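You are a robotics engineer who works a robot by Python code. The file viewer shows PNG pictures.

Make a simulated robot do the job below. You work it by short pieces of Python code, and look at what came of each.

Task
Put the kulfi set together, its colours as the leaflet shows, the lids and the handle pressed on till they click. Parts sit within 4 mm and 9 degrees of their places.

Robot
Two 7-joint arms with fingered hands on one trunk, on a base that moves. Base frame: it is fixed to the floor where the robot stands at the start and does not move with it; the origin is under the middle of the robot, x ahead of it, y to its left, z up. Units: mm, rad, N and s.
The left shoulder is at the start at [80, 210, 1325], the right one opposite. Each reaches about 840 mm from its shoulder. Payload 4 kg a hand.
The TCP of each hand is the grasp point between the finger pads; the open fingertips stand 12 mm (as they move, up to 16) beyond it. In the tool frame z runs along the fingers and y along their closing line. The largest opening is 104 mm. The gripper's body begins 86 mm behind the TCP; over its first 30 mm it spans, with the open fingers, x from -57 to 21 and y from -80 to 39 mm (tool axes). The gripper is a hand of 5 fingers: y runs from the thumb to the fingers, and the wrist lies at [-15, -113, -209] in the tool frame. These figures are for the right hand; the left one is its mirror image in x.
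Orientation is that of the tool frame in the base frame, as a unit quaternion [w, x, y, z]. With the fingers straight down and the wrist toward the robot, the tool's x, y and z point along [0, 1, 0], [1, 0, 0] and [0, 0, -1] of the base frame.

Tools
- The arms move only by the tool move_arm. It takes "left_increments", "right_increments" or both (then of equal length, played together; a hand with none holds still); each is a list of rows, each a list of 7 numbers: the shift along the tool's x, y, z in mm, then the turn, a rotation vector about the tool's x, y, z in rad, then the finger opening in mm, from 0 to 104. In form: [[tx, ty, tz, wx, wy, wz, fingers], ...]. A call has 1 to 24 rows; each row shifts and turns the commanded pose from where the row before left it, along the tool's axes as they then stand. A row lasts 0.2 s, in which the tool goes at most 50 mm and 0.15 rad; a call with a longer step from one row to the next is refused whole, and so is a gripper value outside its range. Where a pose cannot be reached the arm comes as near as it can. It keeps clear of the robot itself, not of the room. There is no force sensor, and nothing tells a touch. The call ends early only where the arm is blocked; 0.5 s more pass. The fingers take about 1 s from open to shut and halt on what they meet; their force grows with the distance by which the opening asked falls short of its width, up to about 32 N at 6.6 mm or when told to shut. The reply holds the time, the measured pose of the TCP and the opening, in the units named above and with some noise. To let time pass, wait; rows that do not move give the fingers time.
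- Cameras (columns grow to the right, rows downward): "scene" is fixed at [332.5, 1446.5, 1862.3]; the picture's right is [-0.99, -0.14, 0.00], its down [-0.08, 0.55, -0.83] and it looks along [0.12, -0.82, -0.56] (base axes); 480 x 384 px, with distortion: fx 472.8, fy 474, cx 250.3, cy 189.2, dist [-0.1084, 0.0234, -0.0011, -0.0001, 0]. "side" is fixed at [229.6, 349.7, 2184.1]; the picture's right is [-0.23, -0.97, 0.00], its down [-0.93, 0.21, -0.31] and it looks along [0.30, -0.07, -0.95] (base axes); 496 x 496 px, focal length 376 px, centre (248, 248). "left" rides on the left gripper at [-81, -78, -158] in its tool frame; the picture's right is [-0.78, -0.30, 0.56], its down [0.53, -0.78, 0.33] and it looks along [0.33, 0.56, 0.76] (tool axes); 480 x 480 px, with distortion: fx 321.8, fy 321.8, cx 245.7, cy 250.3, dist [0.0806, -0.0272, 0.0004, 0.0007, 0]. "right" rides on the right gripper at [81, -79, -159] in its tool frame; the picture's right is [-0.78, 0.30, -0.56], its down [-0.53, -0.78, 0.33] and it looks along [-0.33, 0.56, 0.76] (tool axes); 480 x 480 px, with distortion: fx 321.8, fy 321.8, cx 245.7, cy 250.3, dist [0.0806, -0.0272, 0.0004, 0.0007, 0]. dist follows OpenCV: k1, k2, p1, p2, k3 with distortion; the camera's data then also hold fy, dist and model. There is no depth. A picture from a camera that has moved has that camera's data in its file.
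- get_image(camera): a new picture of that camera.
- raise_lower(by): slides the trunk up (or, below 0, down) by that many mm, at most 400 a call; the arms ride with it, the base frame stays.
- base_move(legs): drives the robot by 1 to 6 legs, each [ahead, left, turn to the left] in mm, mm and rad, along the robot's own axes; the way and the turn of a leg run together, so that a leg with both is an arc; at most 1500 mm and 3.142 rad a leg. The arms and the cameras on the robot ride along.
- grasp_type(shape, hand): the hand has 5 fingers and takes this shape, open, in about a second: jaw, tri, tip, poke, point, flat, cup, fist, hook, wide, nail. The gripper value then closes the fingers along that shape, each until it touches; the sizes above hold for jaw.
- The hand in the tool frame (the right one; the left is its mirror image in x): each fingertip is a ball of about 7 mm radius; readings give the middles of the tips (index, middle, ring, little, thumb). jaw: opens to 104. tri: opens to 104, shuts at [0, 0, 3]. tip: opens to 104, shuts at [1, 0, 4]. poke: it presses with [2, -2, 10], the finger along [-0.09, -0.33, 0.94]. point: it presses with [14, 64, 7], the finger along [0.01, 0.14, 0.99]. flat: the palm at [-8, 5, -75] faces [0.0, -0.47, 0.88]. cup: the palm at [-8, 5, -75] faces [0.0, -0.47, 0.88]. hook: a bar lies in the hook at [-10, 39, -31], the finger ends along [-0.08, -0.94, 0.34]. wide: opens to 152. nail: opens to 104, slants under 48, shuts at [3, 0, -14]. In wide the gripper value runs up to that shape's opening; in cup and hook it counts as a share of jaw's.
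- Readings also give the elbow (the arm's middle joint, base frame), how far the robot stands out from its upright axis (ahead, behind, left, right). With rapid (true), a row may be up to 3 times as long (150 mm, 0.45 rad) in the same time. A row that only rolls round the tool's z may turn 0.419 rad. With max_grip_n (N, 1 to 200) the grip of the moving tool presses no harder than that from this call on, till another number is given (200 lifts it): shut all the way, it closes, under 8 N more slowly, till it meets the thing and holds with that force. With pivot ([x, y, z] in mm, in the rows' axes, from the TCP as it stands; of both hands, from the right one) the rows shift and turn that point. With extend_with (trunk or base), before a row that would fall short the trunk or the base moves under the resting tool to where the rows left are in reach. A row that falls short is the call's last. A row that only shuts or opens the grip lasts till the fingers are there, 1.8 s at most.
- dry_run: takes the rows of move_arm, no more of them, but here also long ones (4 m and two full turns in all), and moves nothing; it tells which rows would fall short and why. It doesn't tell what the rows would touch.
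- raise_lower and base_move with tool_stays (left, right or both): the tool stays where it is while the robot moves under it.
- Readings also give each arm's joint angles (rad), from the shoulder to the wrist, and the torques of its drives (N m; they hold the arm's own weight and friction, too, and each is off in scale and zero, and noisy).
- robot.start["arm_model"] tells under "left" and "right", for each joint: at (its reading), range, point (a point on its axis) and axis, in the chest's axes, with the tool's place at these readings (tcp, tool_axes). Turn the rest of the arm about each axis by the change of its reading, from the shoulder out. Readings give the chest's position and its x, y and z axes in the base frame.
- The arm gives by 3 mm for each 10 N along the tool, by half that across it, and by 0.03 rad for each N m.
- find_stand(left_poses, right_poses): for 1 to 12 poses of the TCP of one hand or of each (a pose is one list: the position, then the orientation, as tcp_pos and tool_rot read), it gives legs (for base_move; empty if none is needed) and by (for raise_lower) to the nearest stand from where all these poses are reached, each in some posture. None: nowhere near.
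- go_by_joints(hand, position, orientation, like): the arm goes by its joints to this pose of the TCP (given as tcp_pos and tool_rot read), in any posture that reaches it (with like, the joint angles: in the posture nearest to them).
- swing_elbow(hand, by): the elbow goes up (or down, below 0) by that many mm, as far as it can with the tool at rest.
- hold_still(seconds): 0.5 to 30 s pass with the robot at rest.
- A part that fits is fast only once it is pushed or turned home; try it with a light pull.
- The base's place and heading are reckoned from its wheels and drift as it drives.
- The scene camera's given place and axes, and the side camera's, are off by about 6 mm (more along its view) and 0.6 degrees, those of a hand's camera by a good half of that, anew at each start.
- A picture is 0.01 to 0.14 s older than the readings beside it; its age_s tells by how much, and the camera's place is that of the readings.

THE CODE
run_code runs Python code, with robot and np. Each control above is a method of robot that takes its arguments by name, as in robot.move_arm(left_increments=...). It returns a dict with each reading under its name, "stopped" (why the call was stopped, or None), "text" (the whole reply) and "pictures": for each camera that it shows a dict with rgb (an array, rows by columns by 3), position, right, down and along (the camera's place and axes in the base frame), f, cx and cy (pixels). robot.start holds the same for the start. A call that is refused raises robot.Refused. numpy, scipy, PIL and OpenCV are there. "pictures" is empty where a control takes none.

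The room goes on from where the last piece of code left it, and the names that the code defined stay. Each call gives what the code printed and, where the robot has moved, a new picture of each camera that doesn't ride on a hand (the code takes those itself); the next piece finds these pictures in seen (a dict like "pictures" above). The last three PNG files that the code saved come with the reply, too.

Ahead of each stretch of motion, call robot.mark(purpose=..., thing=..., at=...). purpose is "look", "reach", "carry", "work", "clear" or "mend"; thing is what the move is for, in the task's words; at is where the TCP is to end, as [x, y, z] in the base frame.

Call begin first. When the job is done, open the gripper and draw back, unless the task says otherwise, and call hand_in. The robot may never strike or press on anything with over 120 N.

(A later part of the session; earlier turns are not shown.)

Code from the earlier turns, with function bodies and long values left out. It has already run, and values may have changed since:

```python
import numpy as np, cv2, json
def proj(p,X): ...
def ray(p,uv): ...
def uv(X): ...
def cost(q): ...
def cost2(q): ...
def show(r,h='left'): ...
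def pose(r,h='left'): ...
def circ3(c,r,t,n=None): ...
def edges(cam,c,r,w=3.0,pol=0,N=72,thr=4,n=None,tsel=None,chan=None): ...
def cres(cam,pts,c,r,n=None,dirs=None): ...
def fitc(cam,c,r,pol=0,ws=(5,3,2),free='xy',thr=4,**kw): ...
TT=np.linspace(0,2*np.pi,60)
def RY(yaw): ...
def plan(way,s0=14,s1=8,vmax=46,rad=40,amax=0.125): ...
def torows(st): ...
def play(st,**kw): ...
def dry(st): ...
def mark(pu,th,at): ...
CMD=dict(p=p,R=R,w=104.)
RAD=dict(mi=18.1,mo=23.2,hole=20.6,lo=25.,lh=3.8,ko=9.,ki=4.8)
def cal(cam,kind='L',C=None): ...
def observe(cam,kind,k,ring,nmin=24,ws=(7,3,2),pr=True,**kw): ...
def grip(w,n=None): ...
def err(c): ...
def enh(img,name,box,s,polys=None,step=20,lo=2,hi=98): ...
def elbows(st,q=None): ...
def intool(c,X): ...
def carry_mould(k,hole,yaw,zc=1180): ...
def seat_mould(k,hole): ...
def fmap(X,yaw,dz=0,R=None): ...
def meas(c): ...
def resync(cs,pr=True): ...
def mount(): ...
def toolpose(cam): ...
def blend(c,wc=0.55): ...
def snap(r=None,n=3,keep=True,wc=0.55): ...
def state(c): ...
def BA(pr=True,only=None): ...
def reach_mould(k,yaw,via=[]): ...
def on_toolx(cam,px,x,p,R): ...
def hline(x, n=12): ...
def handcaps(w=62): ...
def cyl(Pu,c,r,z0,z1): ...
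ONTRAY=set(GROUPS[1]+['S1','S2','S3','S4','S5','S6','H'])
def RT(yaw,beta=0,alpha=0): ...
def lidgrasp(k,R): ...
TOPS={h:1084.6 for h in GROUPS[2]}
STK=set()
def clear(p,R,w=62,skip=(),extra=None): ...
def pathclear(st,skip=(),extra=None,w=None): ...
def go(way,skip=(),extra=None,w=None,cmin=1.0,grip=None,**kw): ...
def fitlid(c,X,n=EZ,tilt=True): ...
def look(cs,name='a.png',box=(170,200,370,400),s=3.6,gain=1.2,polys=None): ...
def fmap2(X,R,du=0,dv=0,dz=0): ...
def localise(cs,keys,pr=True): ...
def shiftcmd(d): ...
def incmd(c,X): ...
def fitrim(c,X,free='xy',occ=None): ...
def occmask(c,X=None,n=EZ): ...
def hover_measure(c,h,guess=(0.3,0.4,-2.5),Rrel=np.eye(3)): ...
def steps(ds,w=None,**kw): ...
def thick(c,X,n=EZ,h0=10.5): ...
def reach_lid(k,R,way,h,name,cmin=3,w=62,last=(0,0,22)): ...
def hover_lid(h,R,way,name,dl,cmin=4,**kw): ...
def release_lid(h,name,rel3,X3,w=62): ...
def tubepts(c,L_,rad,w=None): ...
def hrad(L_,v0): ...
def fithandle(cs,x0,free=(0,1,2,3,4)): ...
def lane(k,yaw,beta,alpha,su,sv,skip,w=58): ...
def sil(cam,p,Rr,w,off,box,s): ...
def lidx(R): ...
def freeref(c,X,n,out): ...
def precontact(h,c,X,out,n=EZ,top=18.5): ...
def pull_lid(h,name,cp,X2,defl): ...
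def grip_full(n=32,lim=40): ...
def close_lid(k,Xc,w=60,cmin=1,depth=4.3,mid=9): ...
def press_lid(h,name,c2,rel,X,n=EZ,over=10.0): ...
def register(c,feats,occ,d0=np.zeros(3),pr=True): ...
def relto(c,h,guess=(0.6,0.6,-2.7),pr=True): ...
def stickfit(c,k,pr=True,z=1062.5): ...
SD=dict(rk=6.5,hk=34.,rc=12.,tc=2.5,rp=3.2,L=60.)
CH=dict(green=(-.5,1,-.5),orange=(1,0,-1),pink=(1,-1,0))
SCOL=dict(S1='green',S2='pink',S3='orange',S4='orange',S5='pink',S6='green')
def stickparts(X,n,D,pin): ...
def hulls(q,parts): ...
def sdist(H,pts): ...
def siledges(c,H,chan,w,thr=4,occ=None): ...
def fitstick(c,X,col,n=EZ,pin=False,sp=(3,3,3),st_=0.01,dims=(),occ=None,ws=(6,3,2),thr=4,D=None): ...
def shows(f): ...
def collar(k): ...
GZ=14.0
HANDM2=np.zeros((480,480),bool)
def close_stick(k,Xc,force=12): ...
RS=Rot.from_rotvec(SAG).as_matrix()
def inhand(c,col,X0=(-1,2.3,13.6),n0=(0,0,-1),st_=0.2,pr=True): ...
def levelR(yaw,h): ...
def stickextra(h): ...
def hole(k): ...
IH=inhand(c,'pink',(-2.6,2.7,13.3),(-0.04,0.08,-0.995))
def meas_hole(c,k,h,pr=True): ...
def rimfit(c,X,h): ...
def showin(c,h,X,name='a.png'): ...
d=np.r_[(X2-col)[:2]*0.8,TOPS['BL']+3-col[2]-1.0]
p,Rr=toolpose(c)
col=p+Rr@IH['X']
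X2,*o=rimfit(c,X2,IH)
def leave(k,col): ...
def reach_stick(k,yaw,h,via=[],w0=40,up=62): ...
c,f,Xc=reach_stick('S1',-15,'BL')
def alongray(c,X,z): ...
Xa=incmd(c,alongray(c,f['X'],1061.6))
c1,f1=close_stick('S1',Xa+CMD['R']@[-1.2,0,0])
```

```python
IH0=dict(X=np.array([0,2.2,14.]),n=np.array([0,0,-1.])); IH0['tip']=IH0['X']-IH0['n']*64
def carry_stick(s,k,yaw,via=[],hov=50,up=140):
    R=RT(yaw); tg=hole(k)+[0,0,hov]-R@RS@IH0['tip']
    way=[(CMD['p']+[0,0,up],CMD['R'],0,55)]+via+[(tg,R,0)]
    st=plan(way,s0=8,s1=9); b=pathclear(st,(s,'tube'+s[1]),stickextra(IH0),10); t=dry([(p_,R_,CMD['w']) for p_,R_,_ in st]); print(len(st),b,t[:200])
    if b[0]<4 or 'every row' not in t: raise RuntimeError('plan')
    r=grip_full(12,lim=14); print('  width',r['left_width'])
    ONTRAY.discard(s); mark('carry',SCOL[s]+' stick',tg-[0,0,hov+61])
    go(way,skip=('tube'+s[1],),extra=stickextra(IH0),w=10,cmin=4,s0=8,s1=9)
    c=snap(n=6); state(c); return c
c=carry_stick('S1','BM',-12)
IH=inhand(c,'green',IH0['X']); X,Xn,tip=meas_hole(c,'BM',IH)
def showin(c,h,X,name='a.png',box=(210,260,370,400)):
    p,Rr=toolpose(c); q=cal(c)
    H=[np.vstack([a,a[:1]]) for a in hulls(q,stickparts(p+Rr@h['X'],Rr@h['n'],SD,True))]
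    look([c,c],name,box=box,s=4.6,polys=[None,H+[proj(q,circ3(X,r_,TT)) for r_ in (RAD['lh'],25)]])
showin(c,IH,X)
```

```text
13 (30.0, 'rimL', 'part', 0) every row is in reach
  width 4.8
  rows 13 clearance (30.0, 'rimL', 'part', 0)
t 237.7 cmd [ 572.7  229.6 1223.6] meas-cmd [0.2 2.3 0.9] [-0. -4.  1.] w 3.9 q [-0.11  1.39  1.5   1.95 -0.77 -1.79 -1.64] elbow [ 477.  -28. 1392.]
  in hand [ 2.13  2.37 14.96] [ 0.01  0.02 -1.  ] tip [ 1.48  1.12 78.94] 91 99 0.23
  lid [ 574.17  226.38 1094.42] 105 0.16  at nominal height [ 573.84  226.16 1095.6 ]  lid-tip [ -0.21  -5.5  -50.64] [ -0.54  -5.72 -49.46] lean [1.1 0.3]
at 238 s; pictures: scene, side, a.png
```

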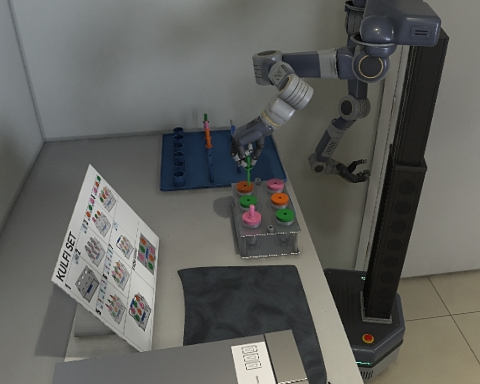

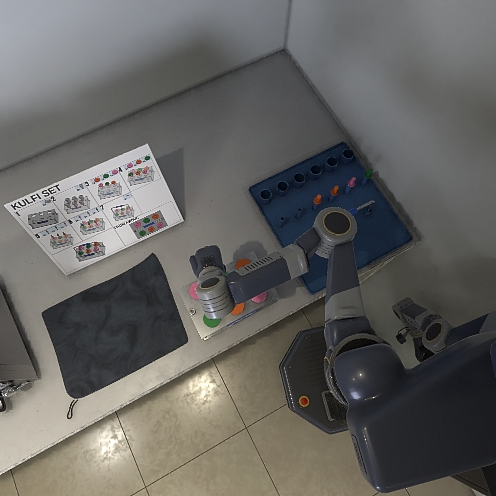

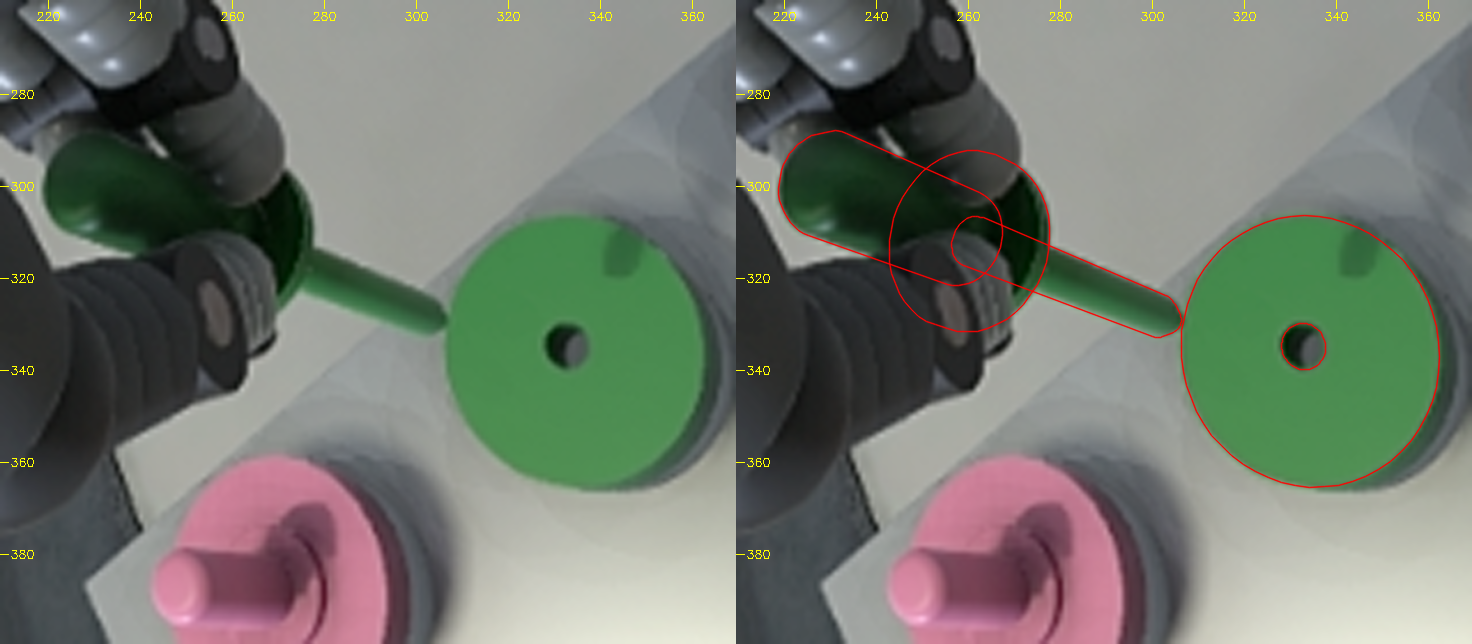

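```python
def approach(c,k,h,yaw,Xh,gap=3.5):
    R=levelR(yaw,h); tg=incmd(c,Xh)+[0,0,gap]-R@RS@h['tip']
    go([(tg+[0,0,12],R,0,8),(tg,R,0)],w=10,s0=10,s1=5,extra=stickextra(h),skip=(k,),cmin=4)
    c=snap(n=4); state(c); p,Rr=toolpose(c); tip=p+Rr@h['tip']
    X2,*o=rimfit(c,Xh,h); print('  lid',uv(X2).round(2),o,'lid-tip',uv(X2-tip).round(2),'lean',np.degrees(uv(Rr@h['n']))[:2].round(1)); showin(c,h,X2)
    return c,X2,tip
c,X2,tip=approach(c,'BM',IH,-12,(X+Xn)/2)
```

```text
rows 4 clearance (21.5, 'stand', 'part', 3)
t 239.0 cmd [ 570.6  223.7 1177. ] meas-cmd [-2.4  1.7 -0.5] [1. 1. 1.] w 3.9 q [-0.16  1.3   1.64  1.96 -0.64 -1.7  -1.7 ] elbow [ 468.  -40. 1366.]
  lid [ 575.82  226.33 1095.01] [80, 84, 0.17] lid-tip [ 3.24  0.15 -2.87] lean [0. 0.]
at 239 s; pictures: scene, side, a.png
```

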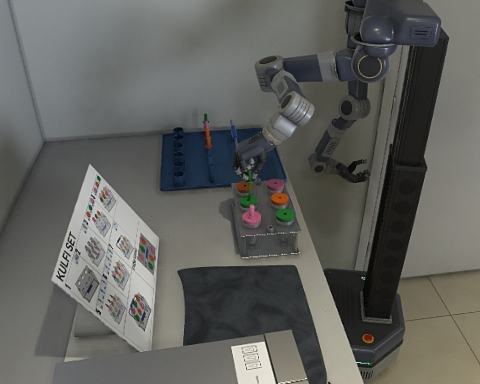

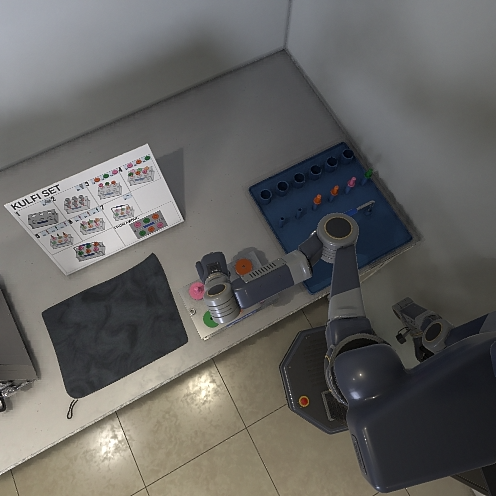

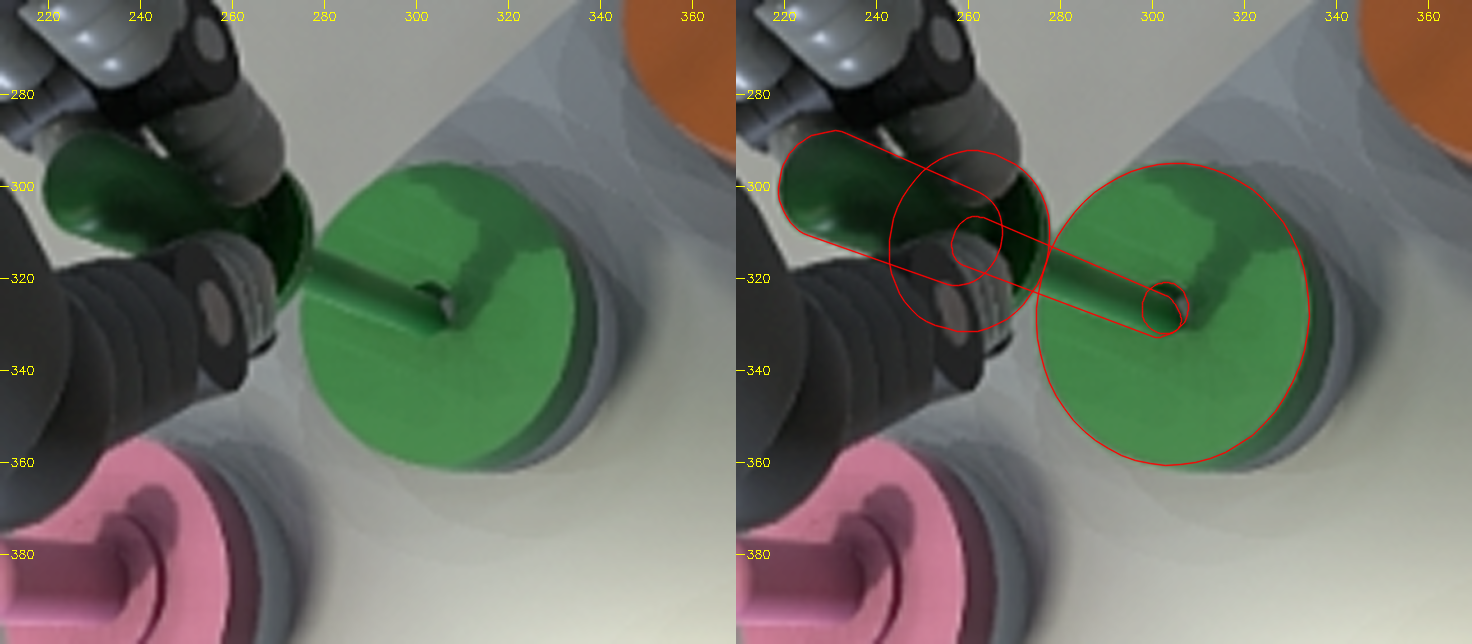

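```python
def relook(Xh,h):
    c=snap(n=3); state(c); p,Rr=toolpose(c); tip=p+Rr@h['tip']
    X2,*o=rimfit(c,Xh,h); print('  lid',uv(X2).round(2),o,'lid-tip',uv(X2-tip).round(2),'collar-lid',uv(p+Rr@h['X']-X2).round(2)); showin(c,h,X2)
    return c,X2,tip
steps([(X2-tip)*[1,1,0]*0.9+[0,0,-0.7]])
c,X2,tip=relook(X2,IH)
```

```text
t 239.6 cmd [ 573.5  223.9 1176.3] meas-cmd [-1.9  2.2  0.1] [2. 2. 1.] w 3.9 q [-0.16  1.3   1.64  1.95 -0.64 -1.7  -1.69] elbow [ 468.  -40. 1366.]
  lid [ 575.73  226.68 1095.01] [82, 85, 0.15] lid-tip [ 0.03  0.11 -2.42] collar-lid [ 0.03 -0.13 66.42]
at 240 s; pictures: scene, side, a.png
```

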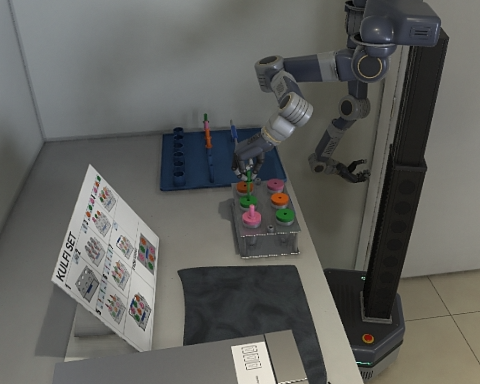

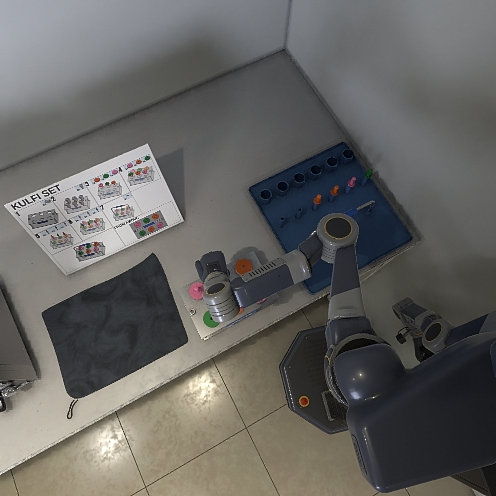

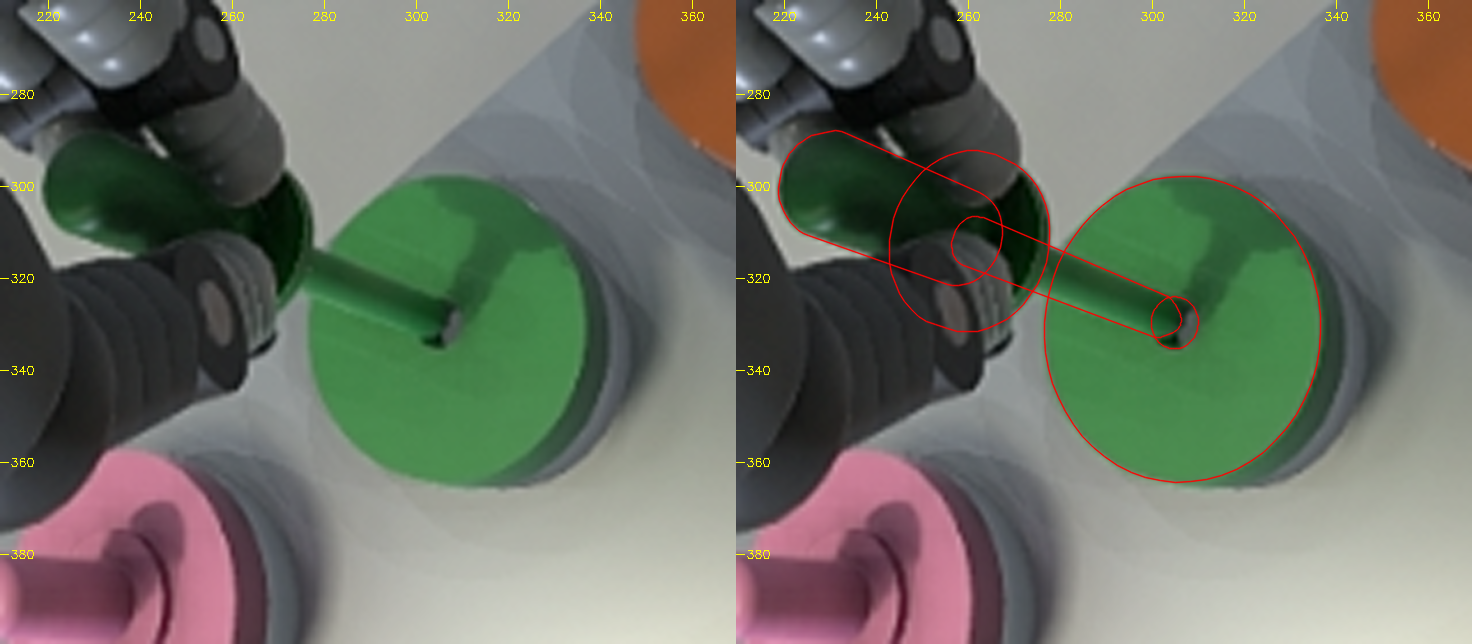

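```python
def enter(X2,tip,h,k=0.7):
    steps([(X2-tip)*[1,1,0]*k+[0,0,-3],[0,0,-4.5],[0,0,-6.5]])
    return relook(X2,h)
c,X2,tip=enter(X2,tip,IH)
```

```text
t 240.5 cmd [ 573.6  224.  1162.3] meas-cmd [-1.8  2.9  0.9] [2. 2. 2.] w 3.9 q [-0.16  1.28  1.67  1.94 -0.6  -1.67 -1.7 ] elbow [ 462.  -36. 1359.]
  lid [ 575.71  226.66 1095.01] [67, 73, 0.15] lid-tip [-0.05 -0.31 11.2 ] collar-lid [ 0.1   0.27 52.8 ]
at 241 s; pictures: scene, side, a.png
```

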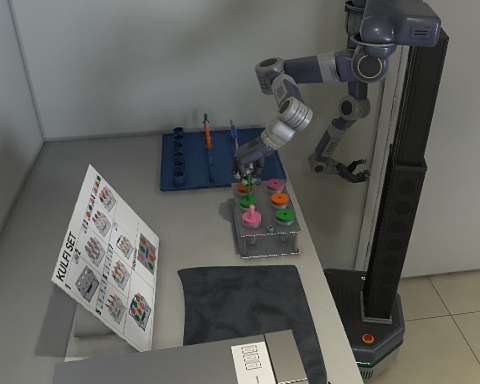

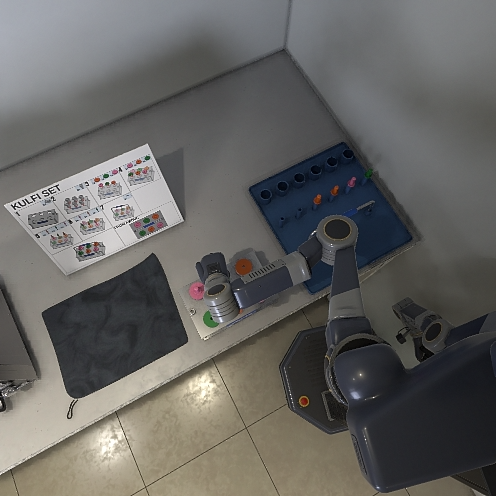

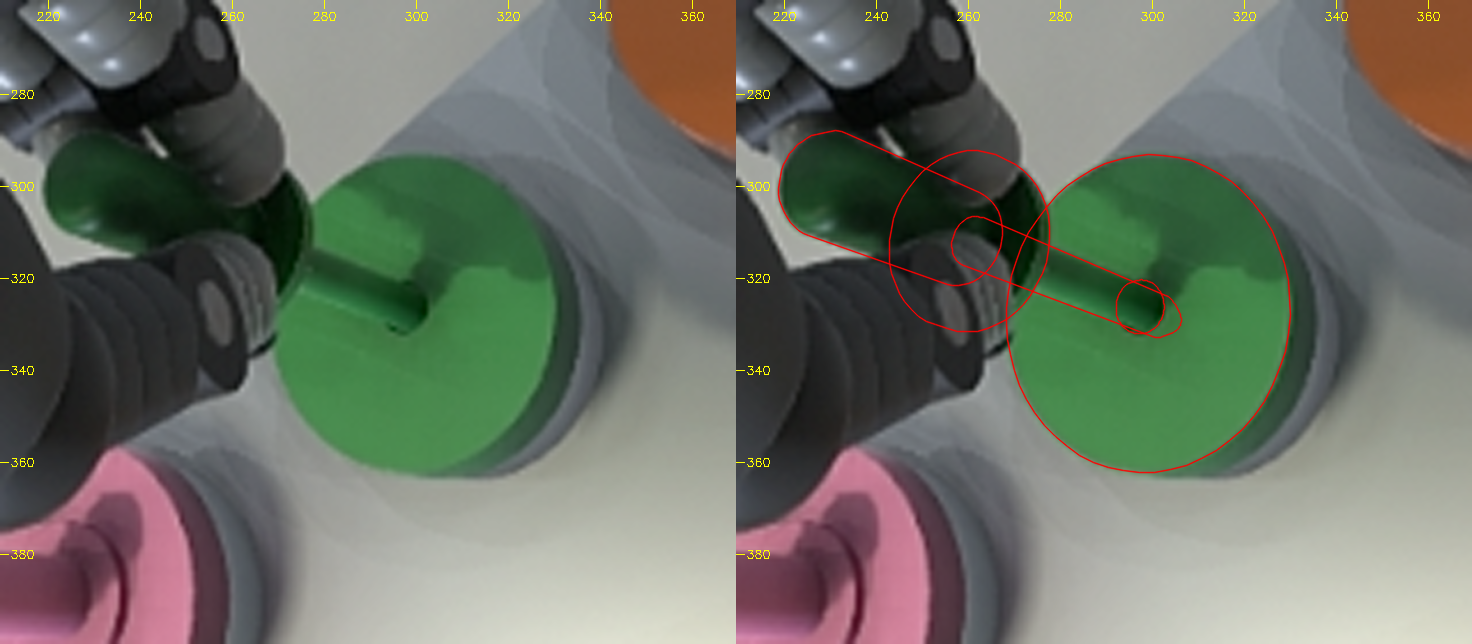

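```python
def seat(c,k,X2,h,over=1.0):
    p,Rr=toolpose(c); col=p+Rr@h['X']; d=np.r_[(X2-col)[:2]*0.8,TOPS[k]+3-col[2]-over]
    go([(CMD['p']+d,CMD['R'],0)],w=10,s0=9,s1=4,vmax=18,skip=(k,),cmin=4)
    return relook(X2,h)
c,X2,tip=seat(c,'BM',X2,IH)
```

```text
rows 5 clearance (27.3, 'stand', 'tip', 4)
t 241.9 cmd [ 573.5  223.7 1112.1] meas-cmd [-0.8  2.4 -0. ] [3. 0. 2.] w 3.9 q [-0.18  1.2   1.8   1.88 -0.48 -1.57 -1.74] elbow [ 454.  -37. 1339.]
  lid [ 575.32  227.08 1095.01] [39, 43, 0.19] lid-tip [-0.91  0.55 61.84] collar-lid [ 0.9  -0.58  2.16]
at 242 s; pictures: scene, side, a.png
```

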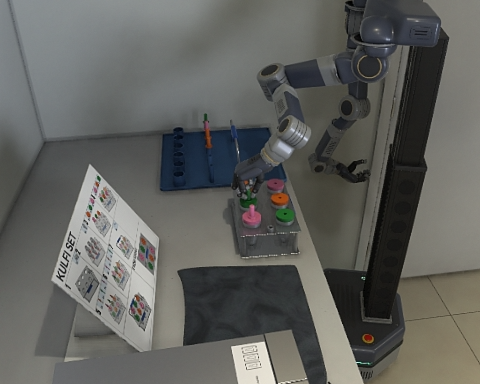

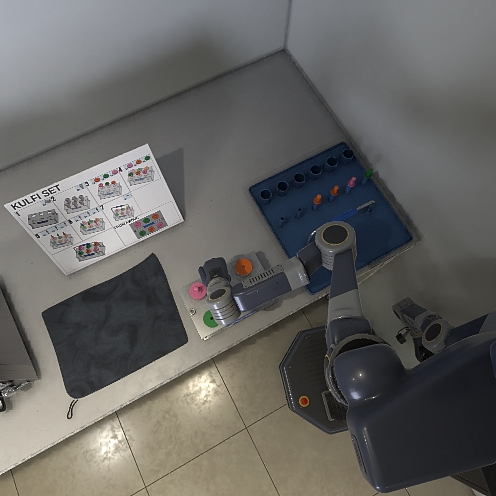

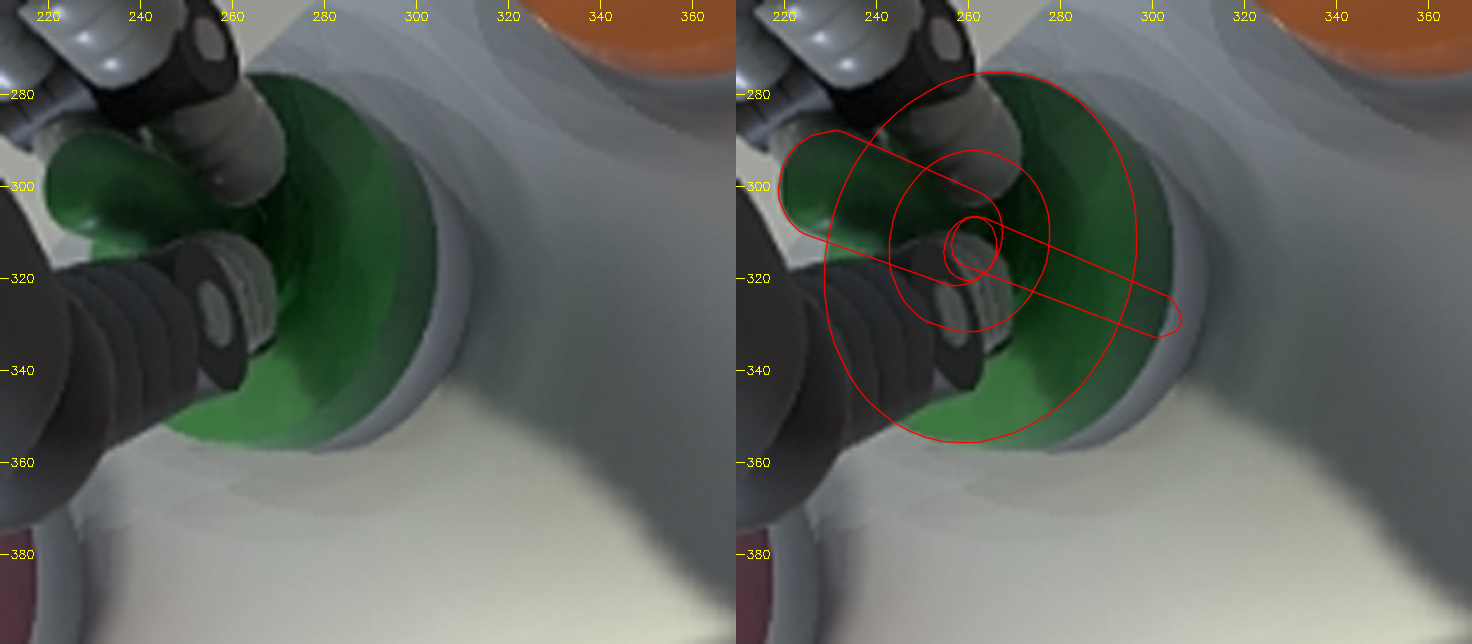

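```python
leave('BM','green')
c,f,Xc=reach_stick('S3',-15,'BM')
Xa=incmd(c,alongray(c,f['X'],1061.6)); print(uv(Xa).round(1))
look([c,c],'a.png',box=(200,230,360,390),s=4.5,polys=[None,f['H']])
```

```text
rows 15 clearance (9.5, 'stkBM', 'tip', 0)
t 247.1 cmd [ 666.5 -170.4 1112.5] meas-cmd [-0.5 -0.6  3. ] [-2. -2.  0.] w 38.9 q [-1.03  1.36  1.75  1.4  -1.04 -0.78 -0.58] elbow [ 267. -191. 1386.]
  stick [ 667.04 -169.02 1059.76] tilt [-0.2 -0.1] {'rk': 6.45, 'hk': 33.0, 'rc': 12.0, 'tc': 3.0, 'rp': 3.5, 'L': 61.0, 'rt': 2.25, 'tl': 4.0} 106 106 0.13
  in cmd [ 667.2 -168.7 1058.4]
[ 666.4 -169.2 1060.3]
at 247 s; pictures: scene, side, a.png
```

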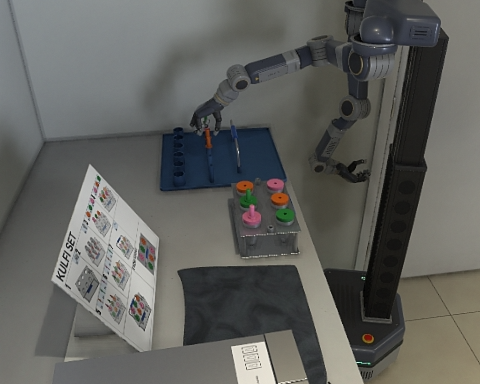

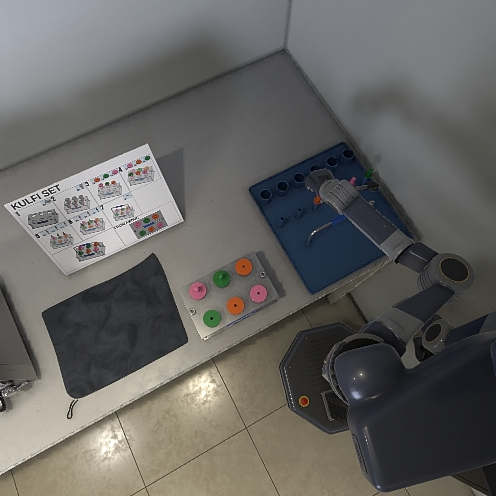

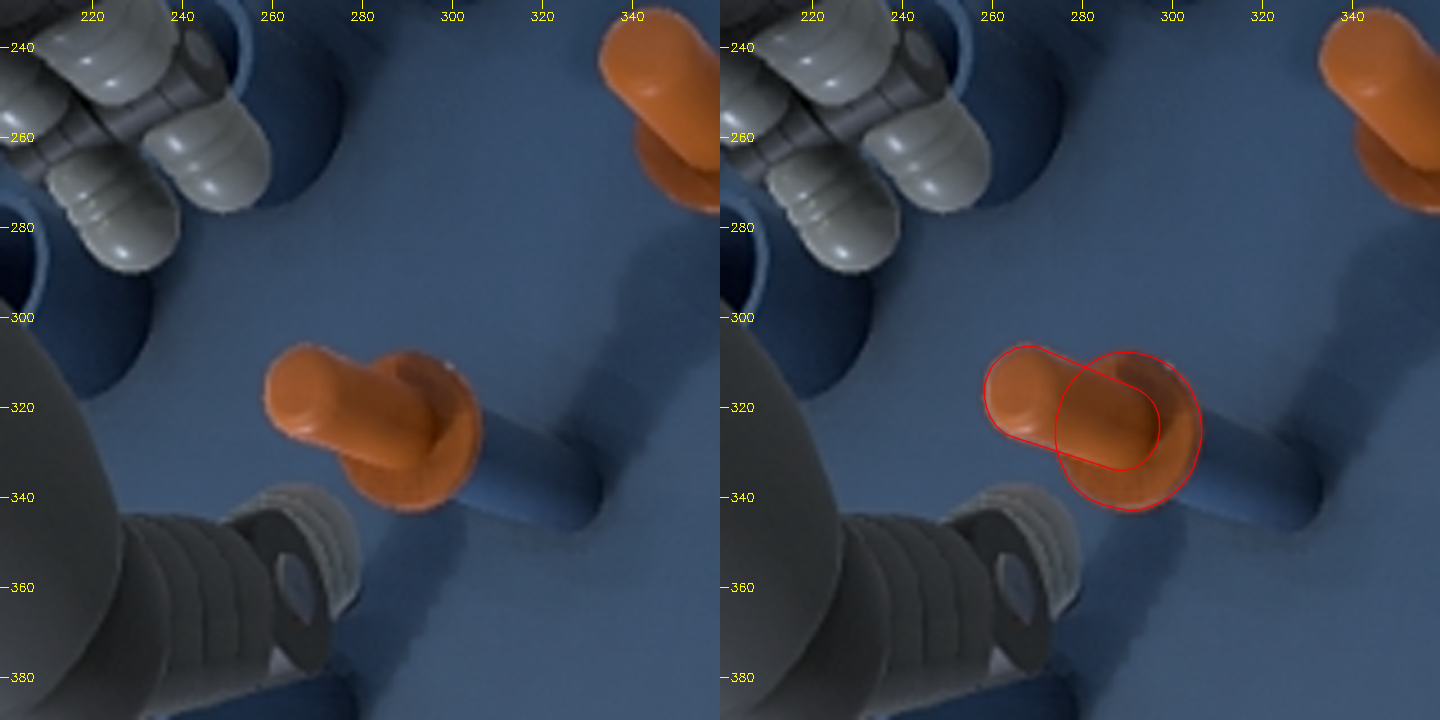

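```python
Xa=incmd(c,alongray(c,f['X'],1061.0))
c1,f1=close_stick('S3',Xa+CMD['R']@[-0.6,0,0]+[0,0,0.5])
print('  at known height',intool(c1,alongray(c1,f1['X'],1061.0)).round(2))
look([c1,c1],'a.png',box=(200,230,360,390),s=4.5,polys=[None,f1['H']])
```

```text
rows 4 clearance (37.2, 'S4', 'tip', 3)
t 248.9 cmd [ 664.8 -168.9 1074.2] meas-cmd [-0.7  0.2  0.7] [-2. -1. -1.] w 27.0 q [-1.02  1.26  1.78  1.36 -0.95 -0.73 -0.6 ] elbow [ 270. -184. 1359.]
  in tool [-0.56  3.06 13.51] 126 126 0.14
  at known height [-0.58  3.04 13.48]
at 249 s; pictures: scene, side, a.png
```

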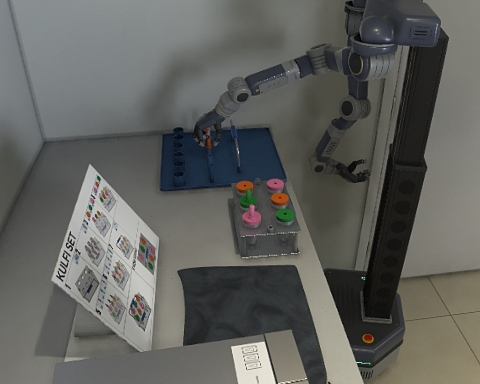

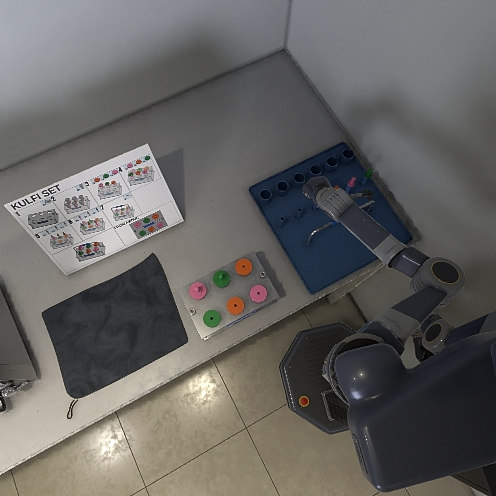

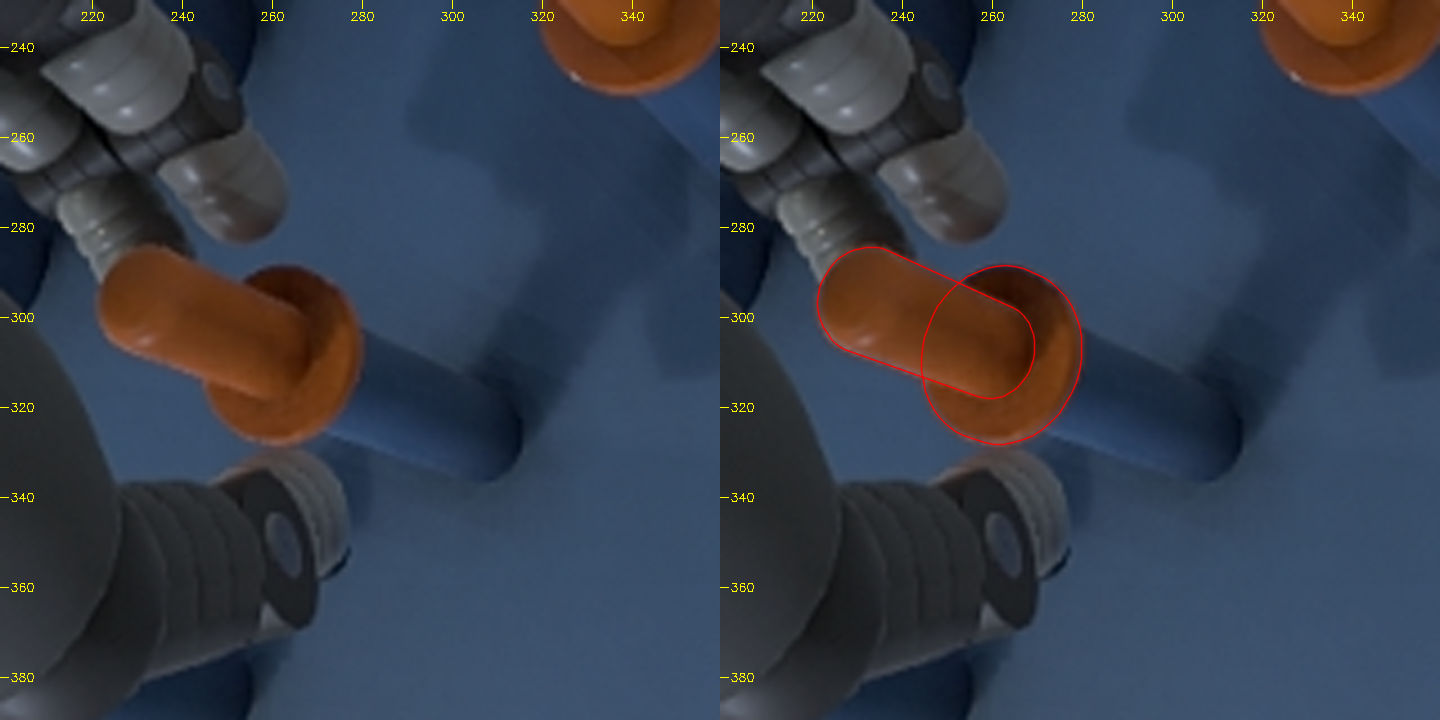

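```python
c=carry_stick('S3','BR',-12,hov=52)
IH=inhand(c,'orange',IH0['X']); X,Xn,tip=meas_hole(c,'BR',IH); showin(c,IH,X)
```

```text
14 (40.3, 'S4', 'idx', 0) every row is in reach
  width 3.7
  rows 14 clearance (40.3, 'S4', 'idx', 0)
t 254.1 cmd [ 574.   152.6 1225.6] meas-cmd [-1.9  2.3  0.5] [-1. -3.  6.] w 1.1 q [-0.42  1.57  1.61  2.08 -0.9  -1.57 -1.62] elbow [ 429. -107. 1444.]
  in hand [-0.57  1.94 13.1 ] [-0.046  0.066 -0.997] tip [ 2.37 -2.3  76.89] 126 127 0.18
  lid [ 576.83  151.14 1093.94] 109 0.11  at nominal height [ 576.23  150.84 1095.6 ]  lid-tip [  5.39  -5.27 -55.  ] [  4.78  -5.57 -53.34] lean [ 3.1 -3.3]
at 254 s; pictures: scene, side, a.png
```

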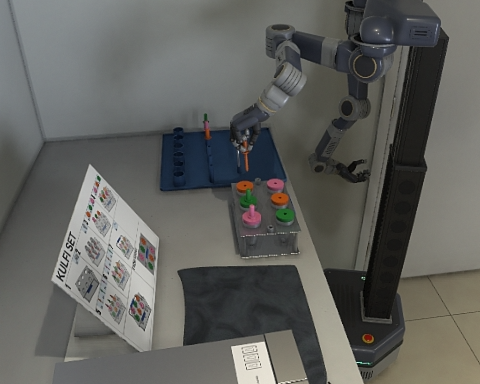

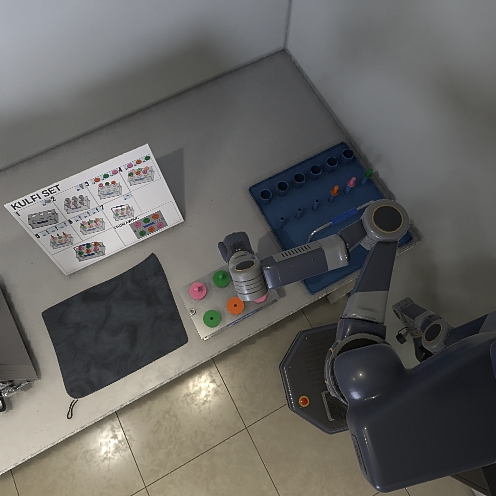

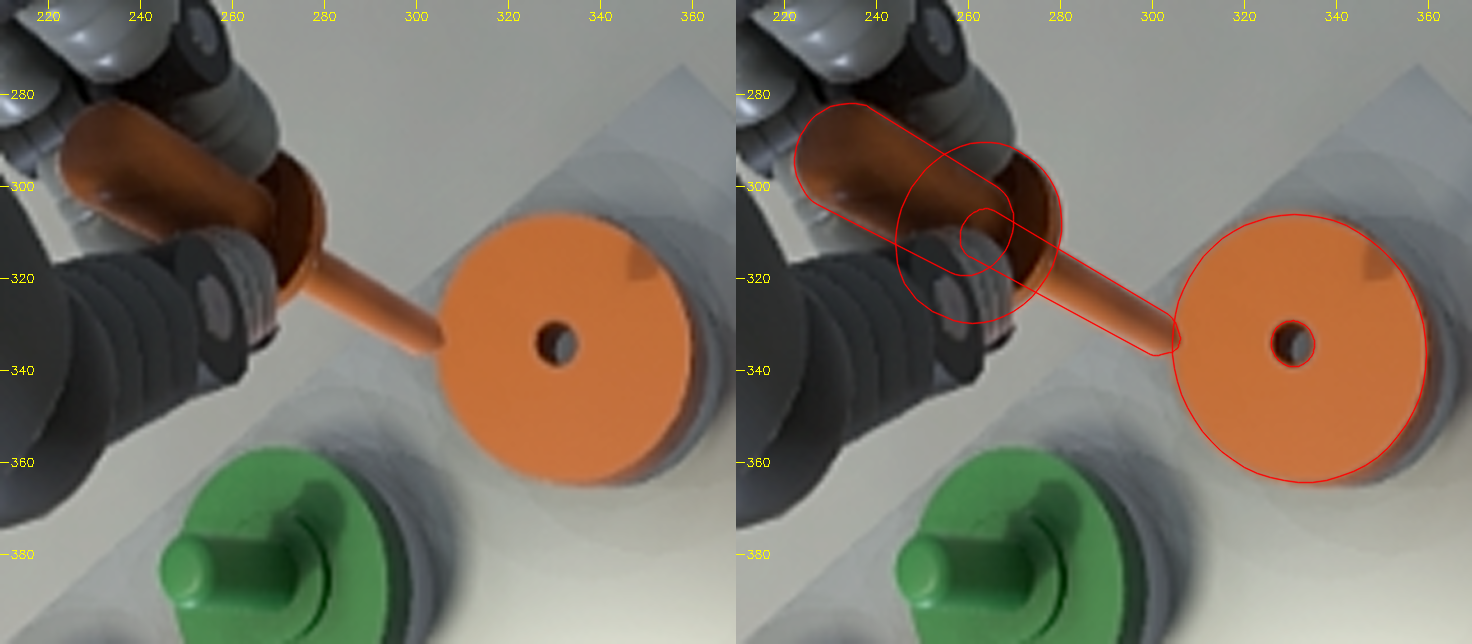

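```python
c,X2,tip=approach(c,'BR',IH,-12,(X+Xn)/2)
```

```text
rows 4 clearance (21.4, 'stand', 'part', 3)
t 255.2 cmd [ 574.7  151.9 1174.9] meas-cmd [-3.7  2.   0.2] [3. 2. 5.] w 1.1 q [-0.37  1.48  1.82  2.08 -0.67 -1.54 -1.73] elbow [ 441.  -92. 1423.]
  lid [ 576.38  151.17 1094.77] [87, 88, 0.16] lid-tip [ 0.86  0.03 -3.36] lean [ 0. -0.]
at 255 s; pictures: scene, side, a.png
```

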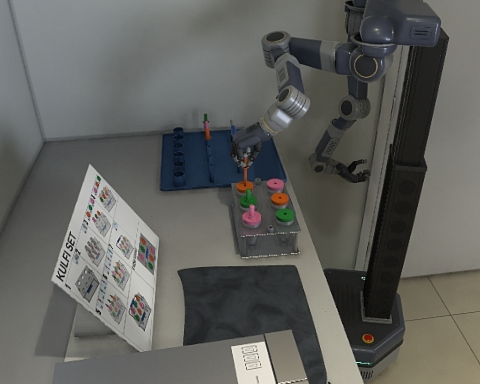

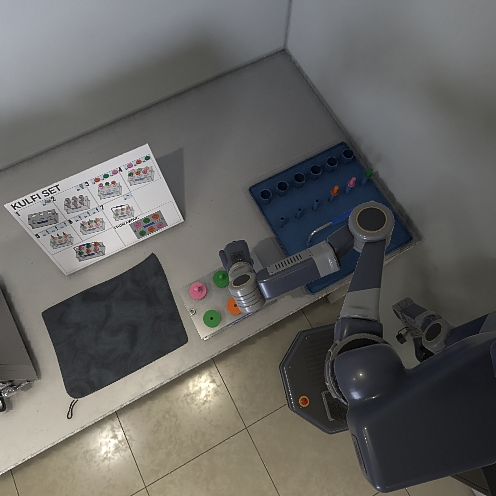

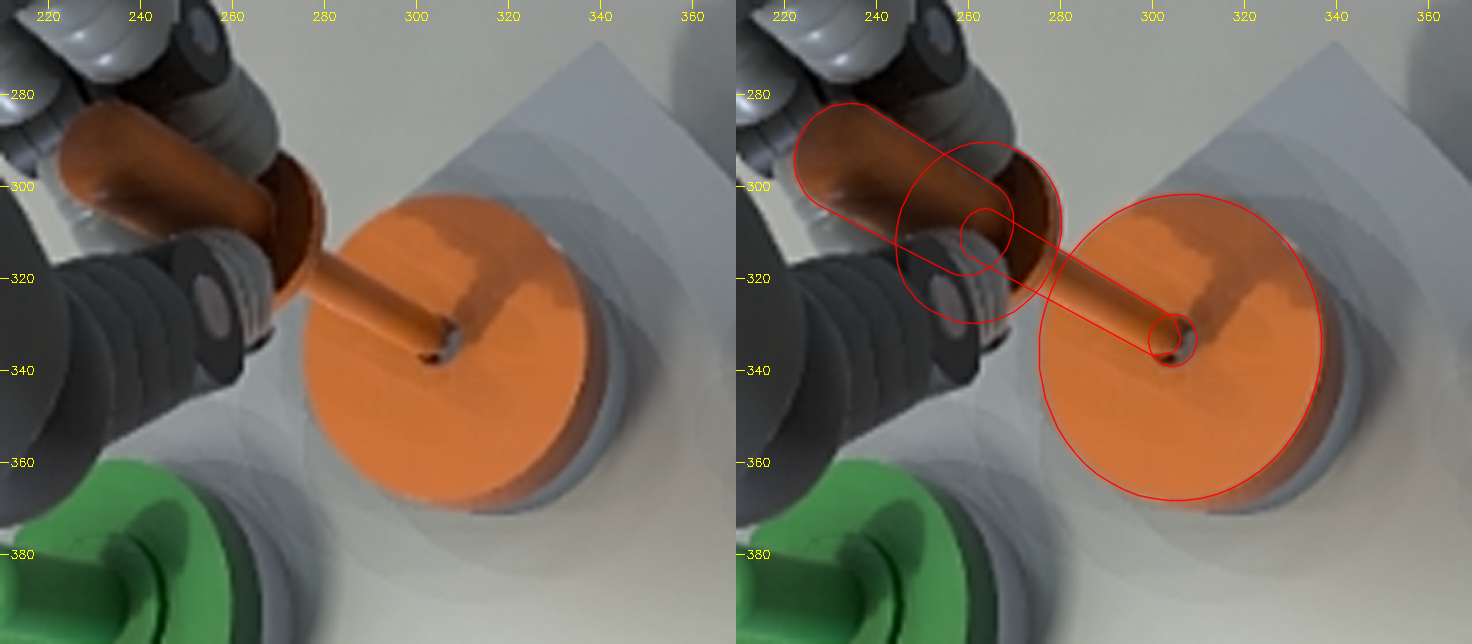

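```python
def knobshift(c0,c1,col):
    a=(c0['rgb'].astype(np.float32)@np.array(CH[col],np.float32))[276:312,216:250]; b=(c1['rgb'].astype(np.float32)@np.array(CH[col],np.float32))[270:318,210:256]
    m=cv2.matchTemplate(b,a,cv2.TM_CCOEFF_NORMED); j=np.unravel_index(m.argmax(),m.shape); return np.array([j[1]-6,j[0]-6]),round(float(m.max()),2)
def insert(c,k,X2,tip,h,col):
    c2,X3,tip3=enter(X2,tip,h); s,m=knobshift(c,c2,col); print('  knob shift',s,m)
    if np.abs(s).max()>1 or m<0.85 or np.linalg.norm((X3-tip3)[:2])>2: print('CHECK'); return c2,X3,tip3
    return seat(c2,k,X3,h)
c,X2,tip=insert(c,'BR',X2,tip,IH,'orange')
```

```text
t 256.4 cmd [ 575.3  151.9 1160.9] meas-cmd [-1.4  2.7 -0.2] [4. 1. 5.] w 0.5 q [-0.37  1.45  1.86  2.05 -0.62 -1.52 -1.74] elbow [ 441.  -91. 1414.]
  lid [ 576.39  150.28 1094.77] [74, 79, 0.15] lid-tip [-0.84 -1.2  10.84] collar-lid [ 0.85  1.14 53.16]
  knob shift [-1  2] 0.97
CHECK
at 256 s; pictures: scene, side, a.png
```

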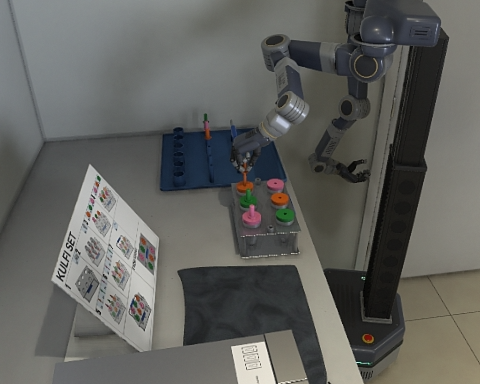

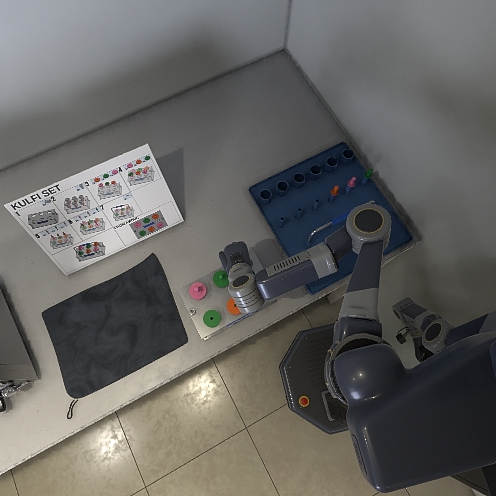

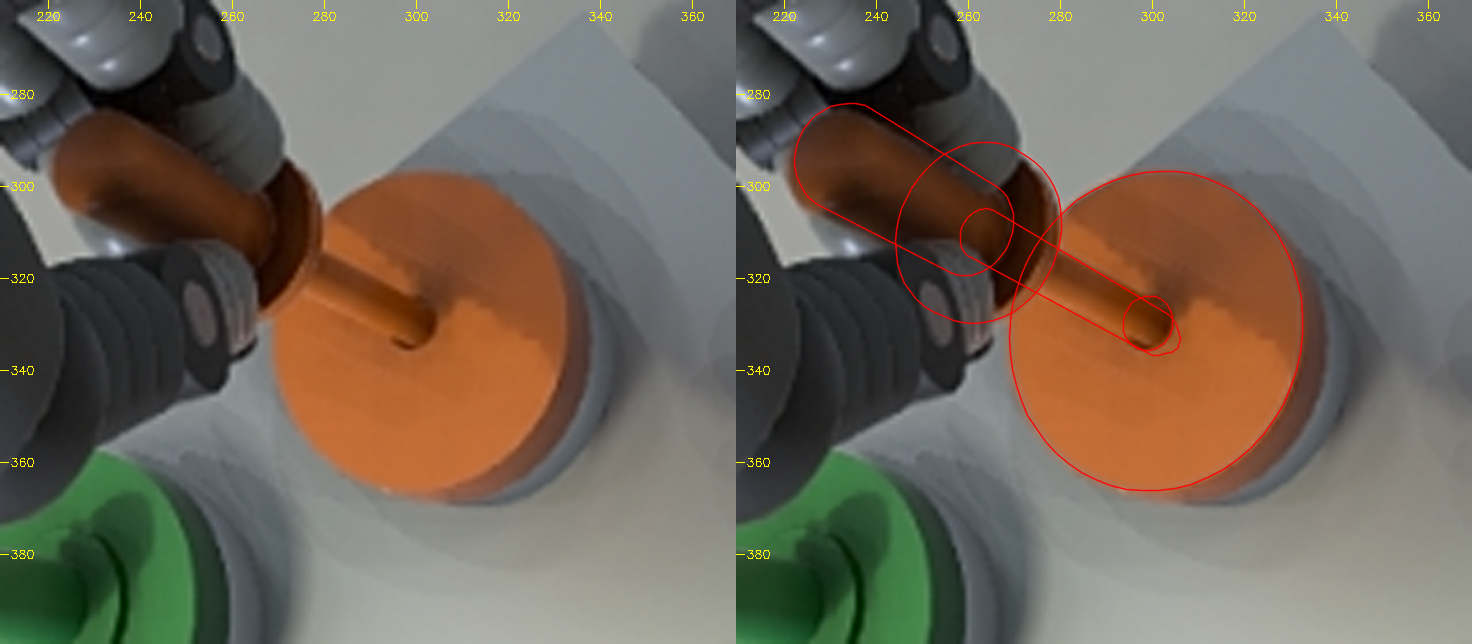

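```python
def nudged(c,h,s):
    """in-hand pose after a sideways shift of s pixels, the height along the tool kept"""
    p,Rr=toolpose(c); q=cal(c); X=p+Rr@h['X']; px=proj(q,X[None])[0]+s; dr=ray(q,px[None])[0]; o=q['position']
    t=((X-o)@Rr[:,2])/(dr@Rr[:,2]); h2=dict(h); h2['X']=intool(c,o+t*dr); h2['tip']=h2['X']-h2['n']*64; return h2
IH=nudged(c,IH,np.array([-0.7,1.6])); print(IH['X'].round(2))
c,X2,tip=seat(c,'BR',X2,IH)
```

```text
[ 0.25  1.26 13.1 ]
  rows 5 clearance (25.3, 'stand', 'tip', 4)
t 257.8 cmd [ 575.1  150.3 1110.7] meas-cmd [-0.3  2.8  0.1] [3. 1. 5.] w 0.7 q [-0.36  1.36  1.99  1.98 -0.48 -1.44 -1.8 ] elbow [ 437.  -89. 1390.]
  lid [ 575.95  150.65 1094.77] [48, 55, 0.18] lid-tip [-0.98 -0.13 61.04] collar-lid [0.99 0.1  2.96]
at 258 s; pictures: scene, side, a.png
```

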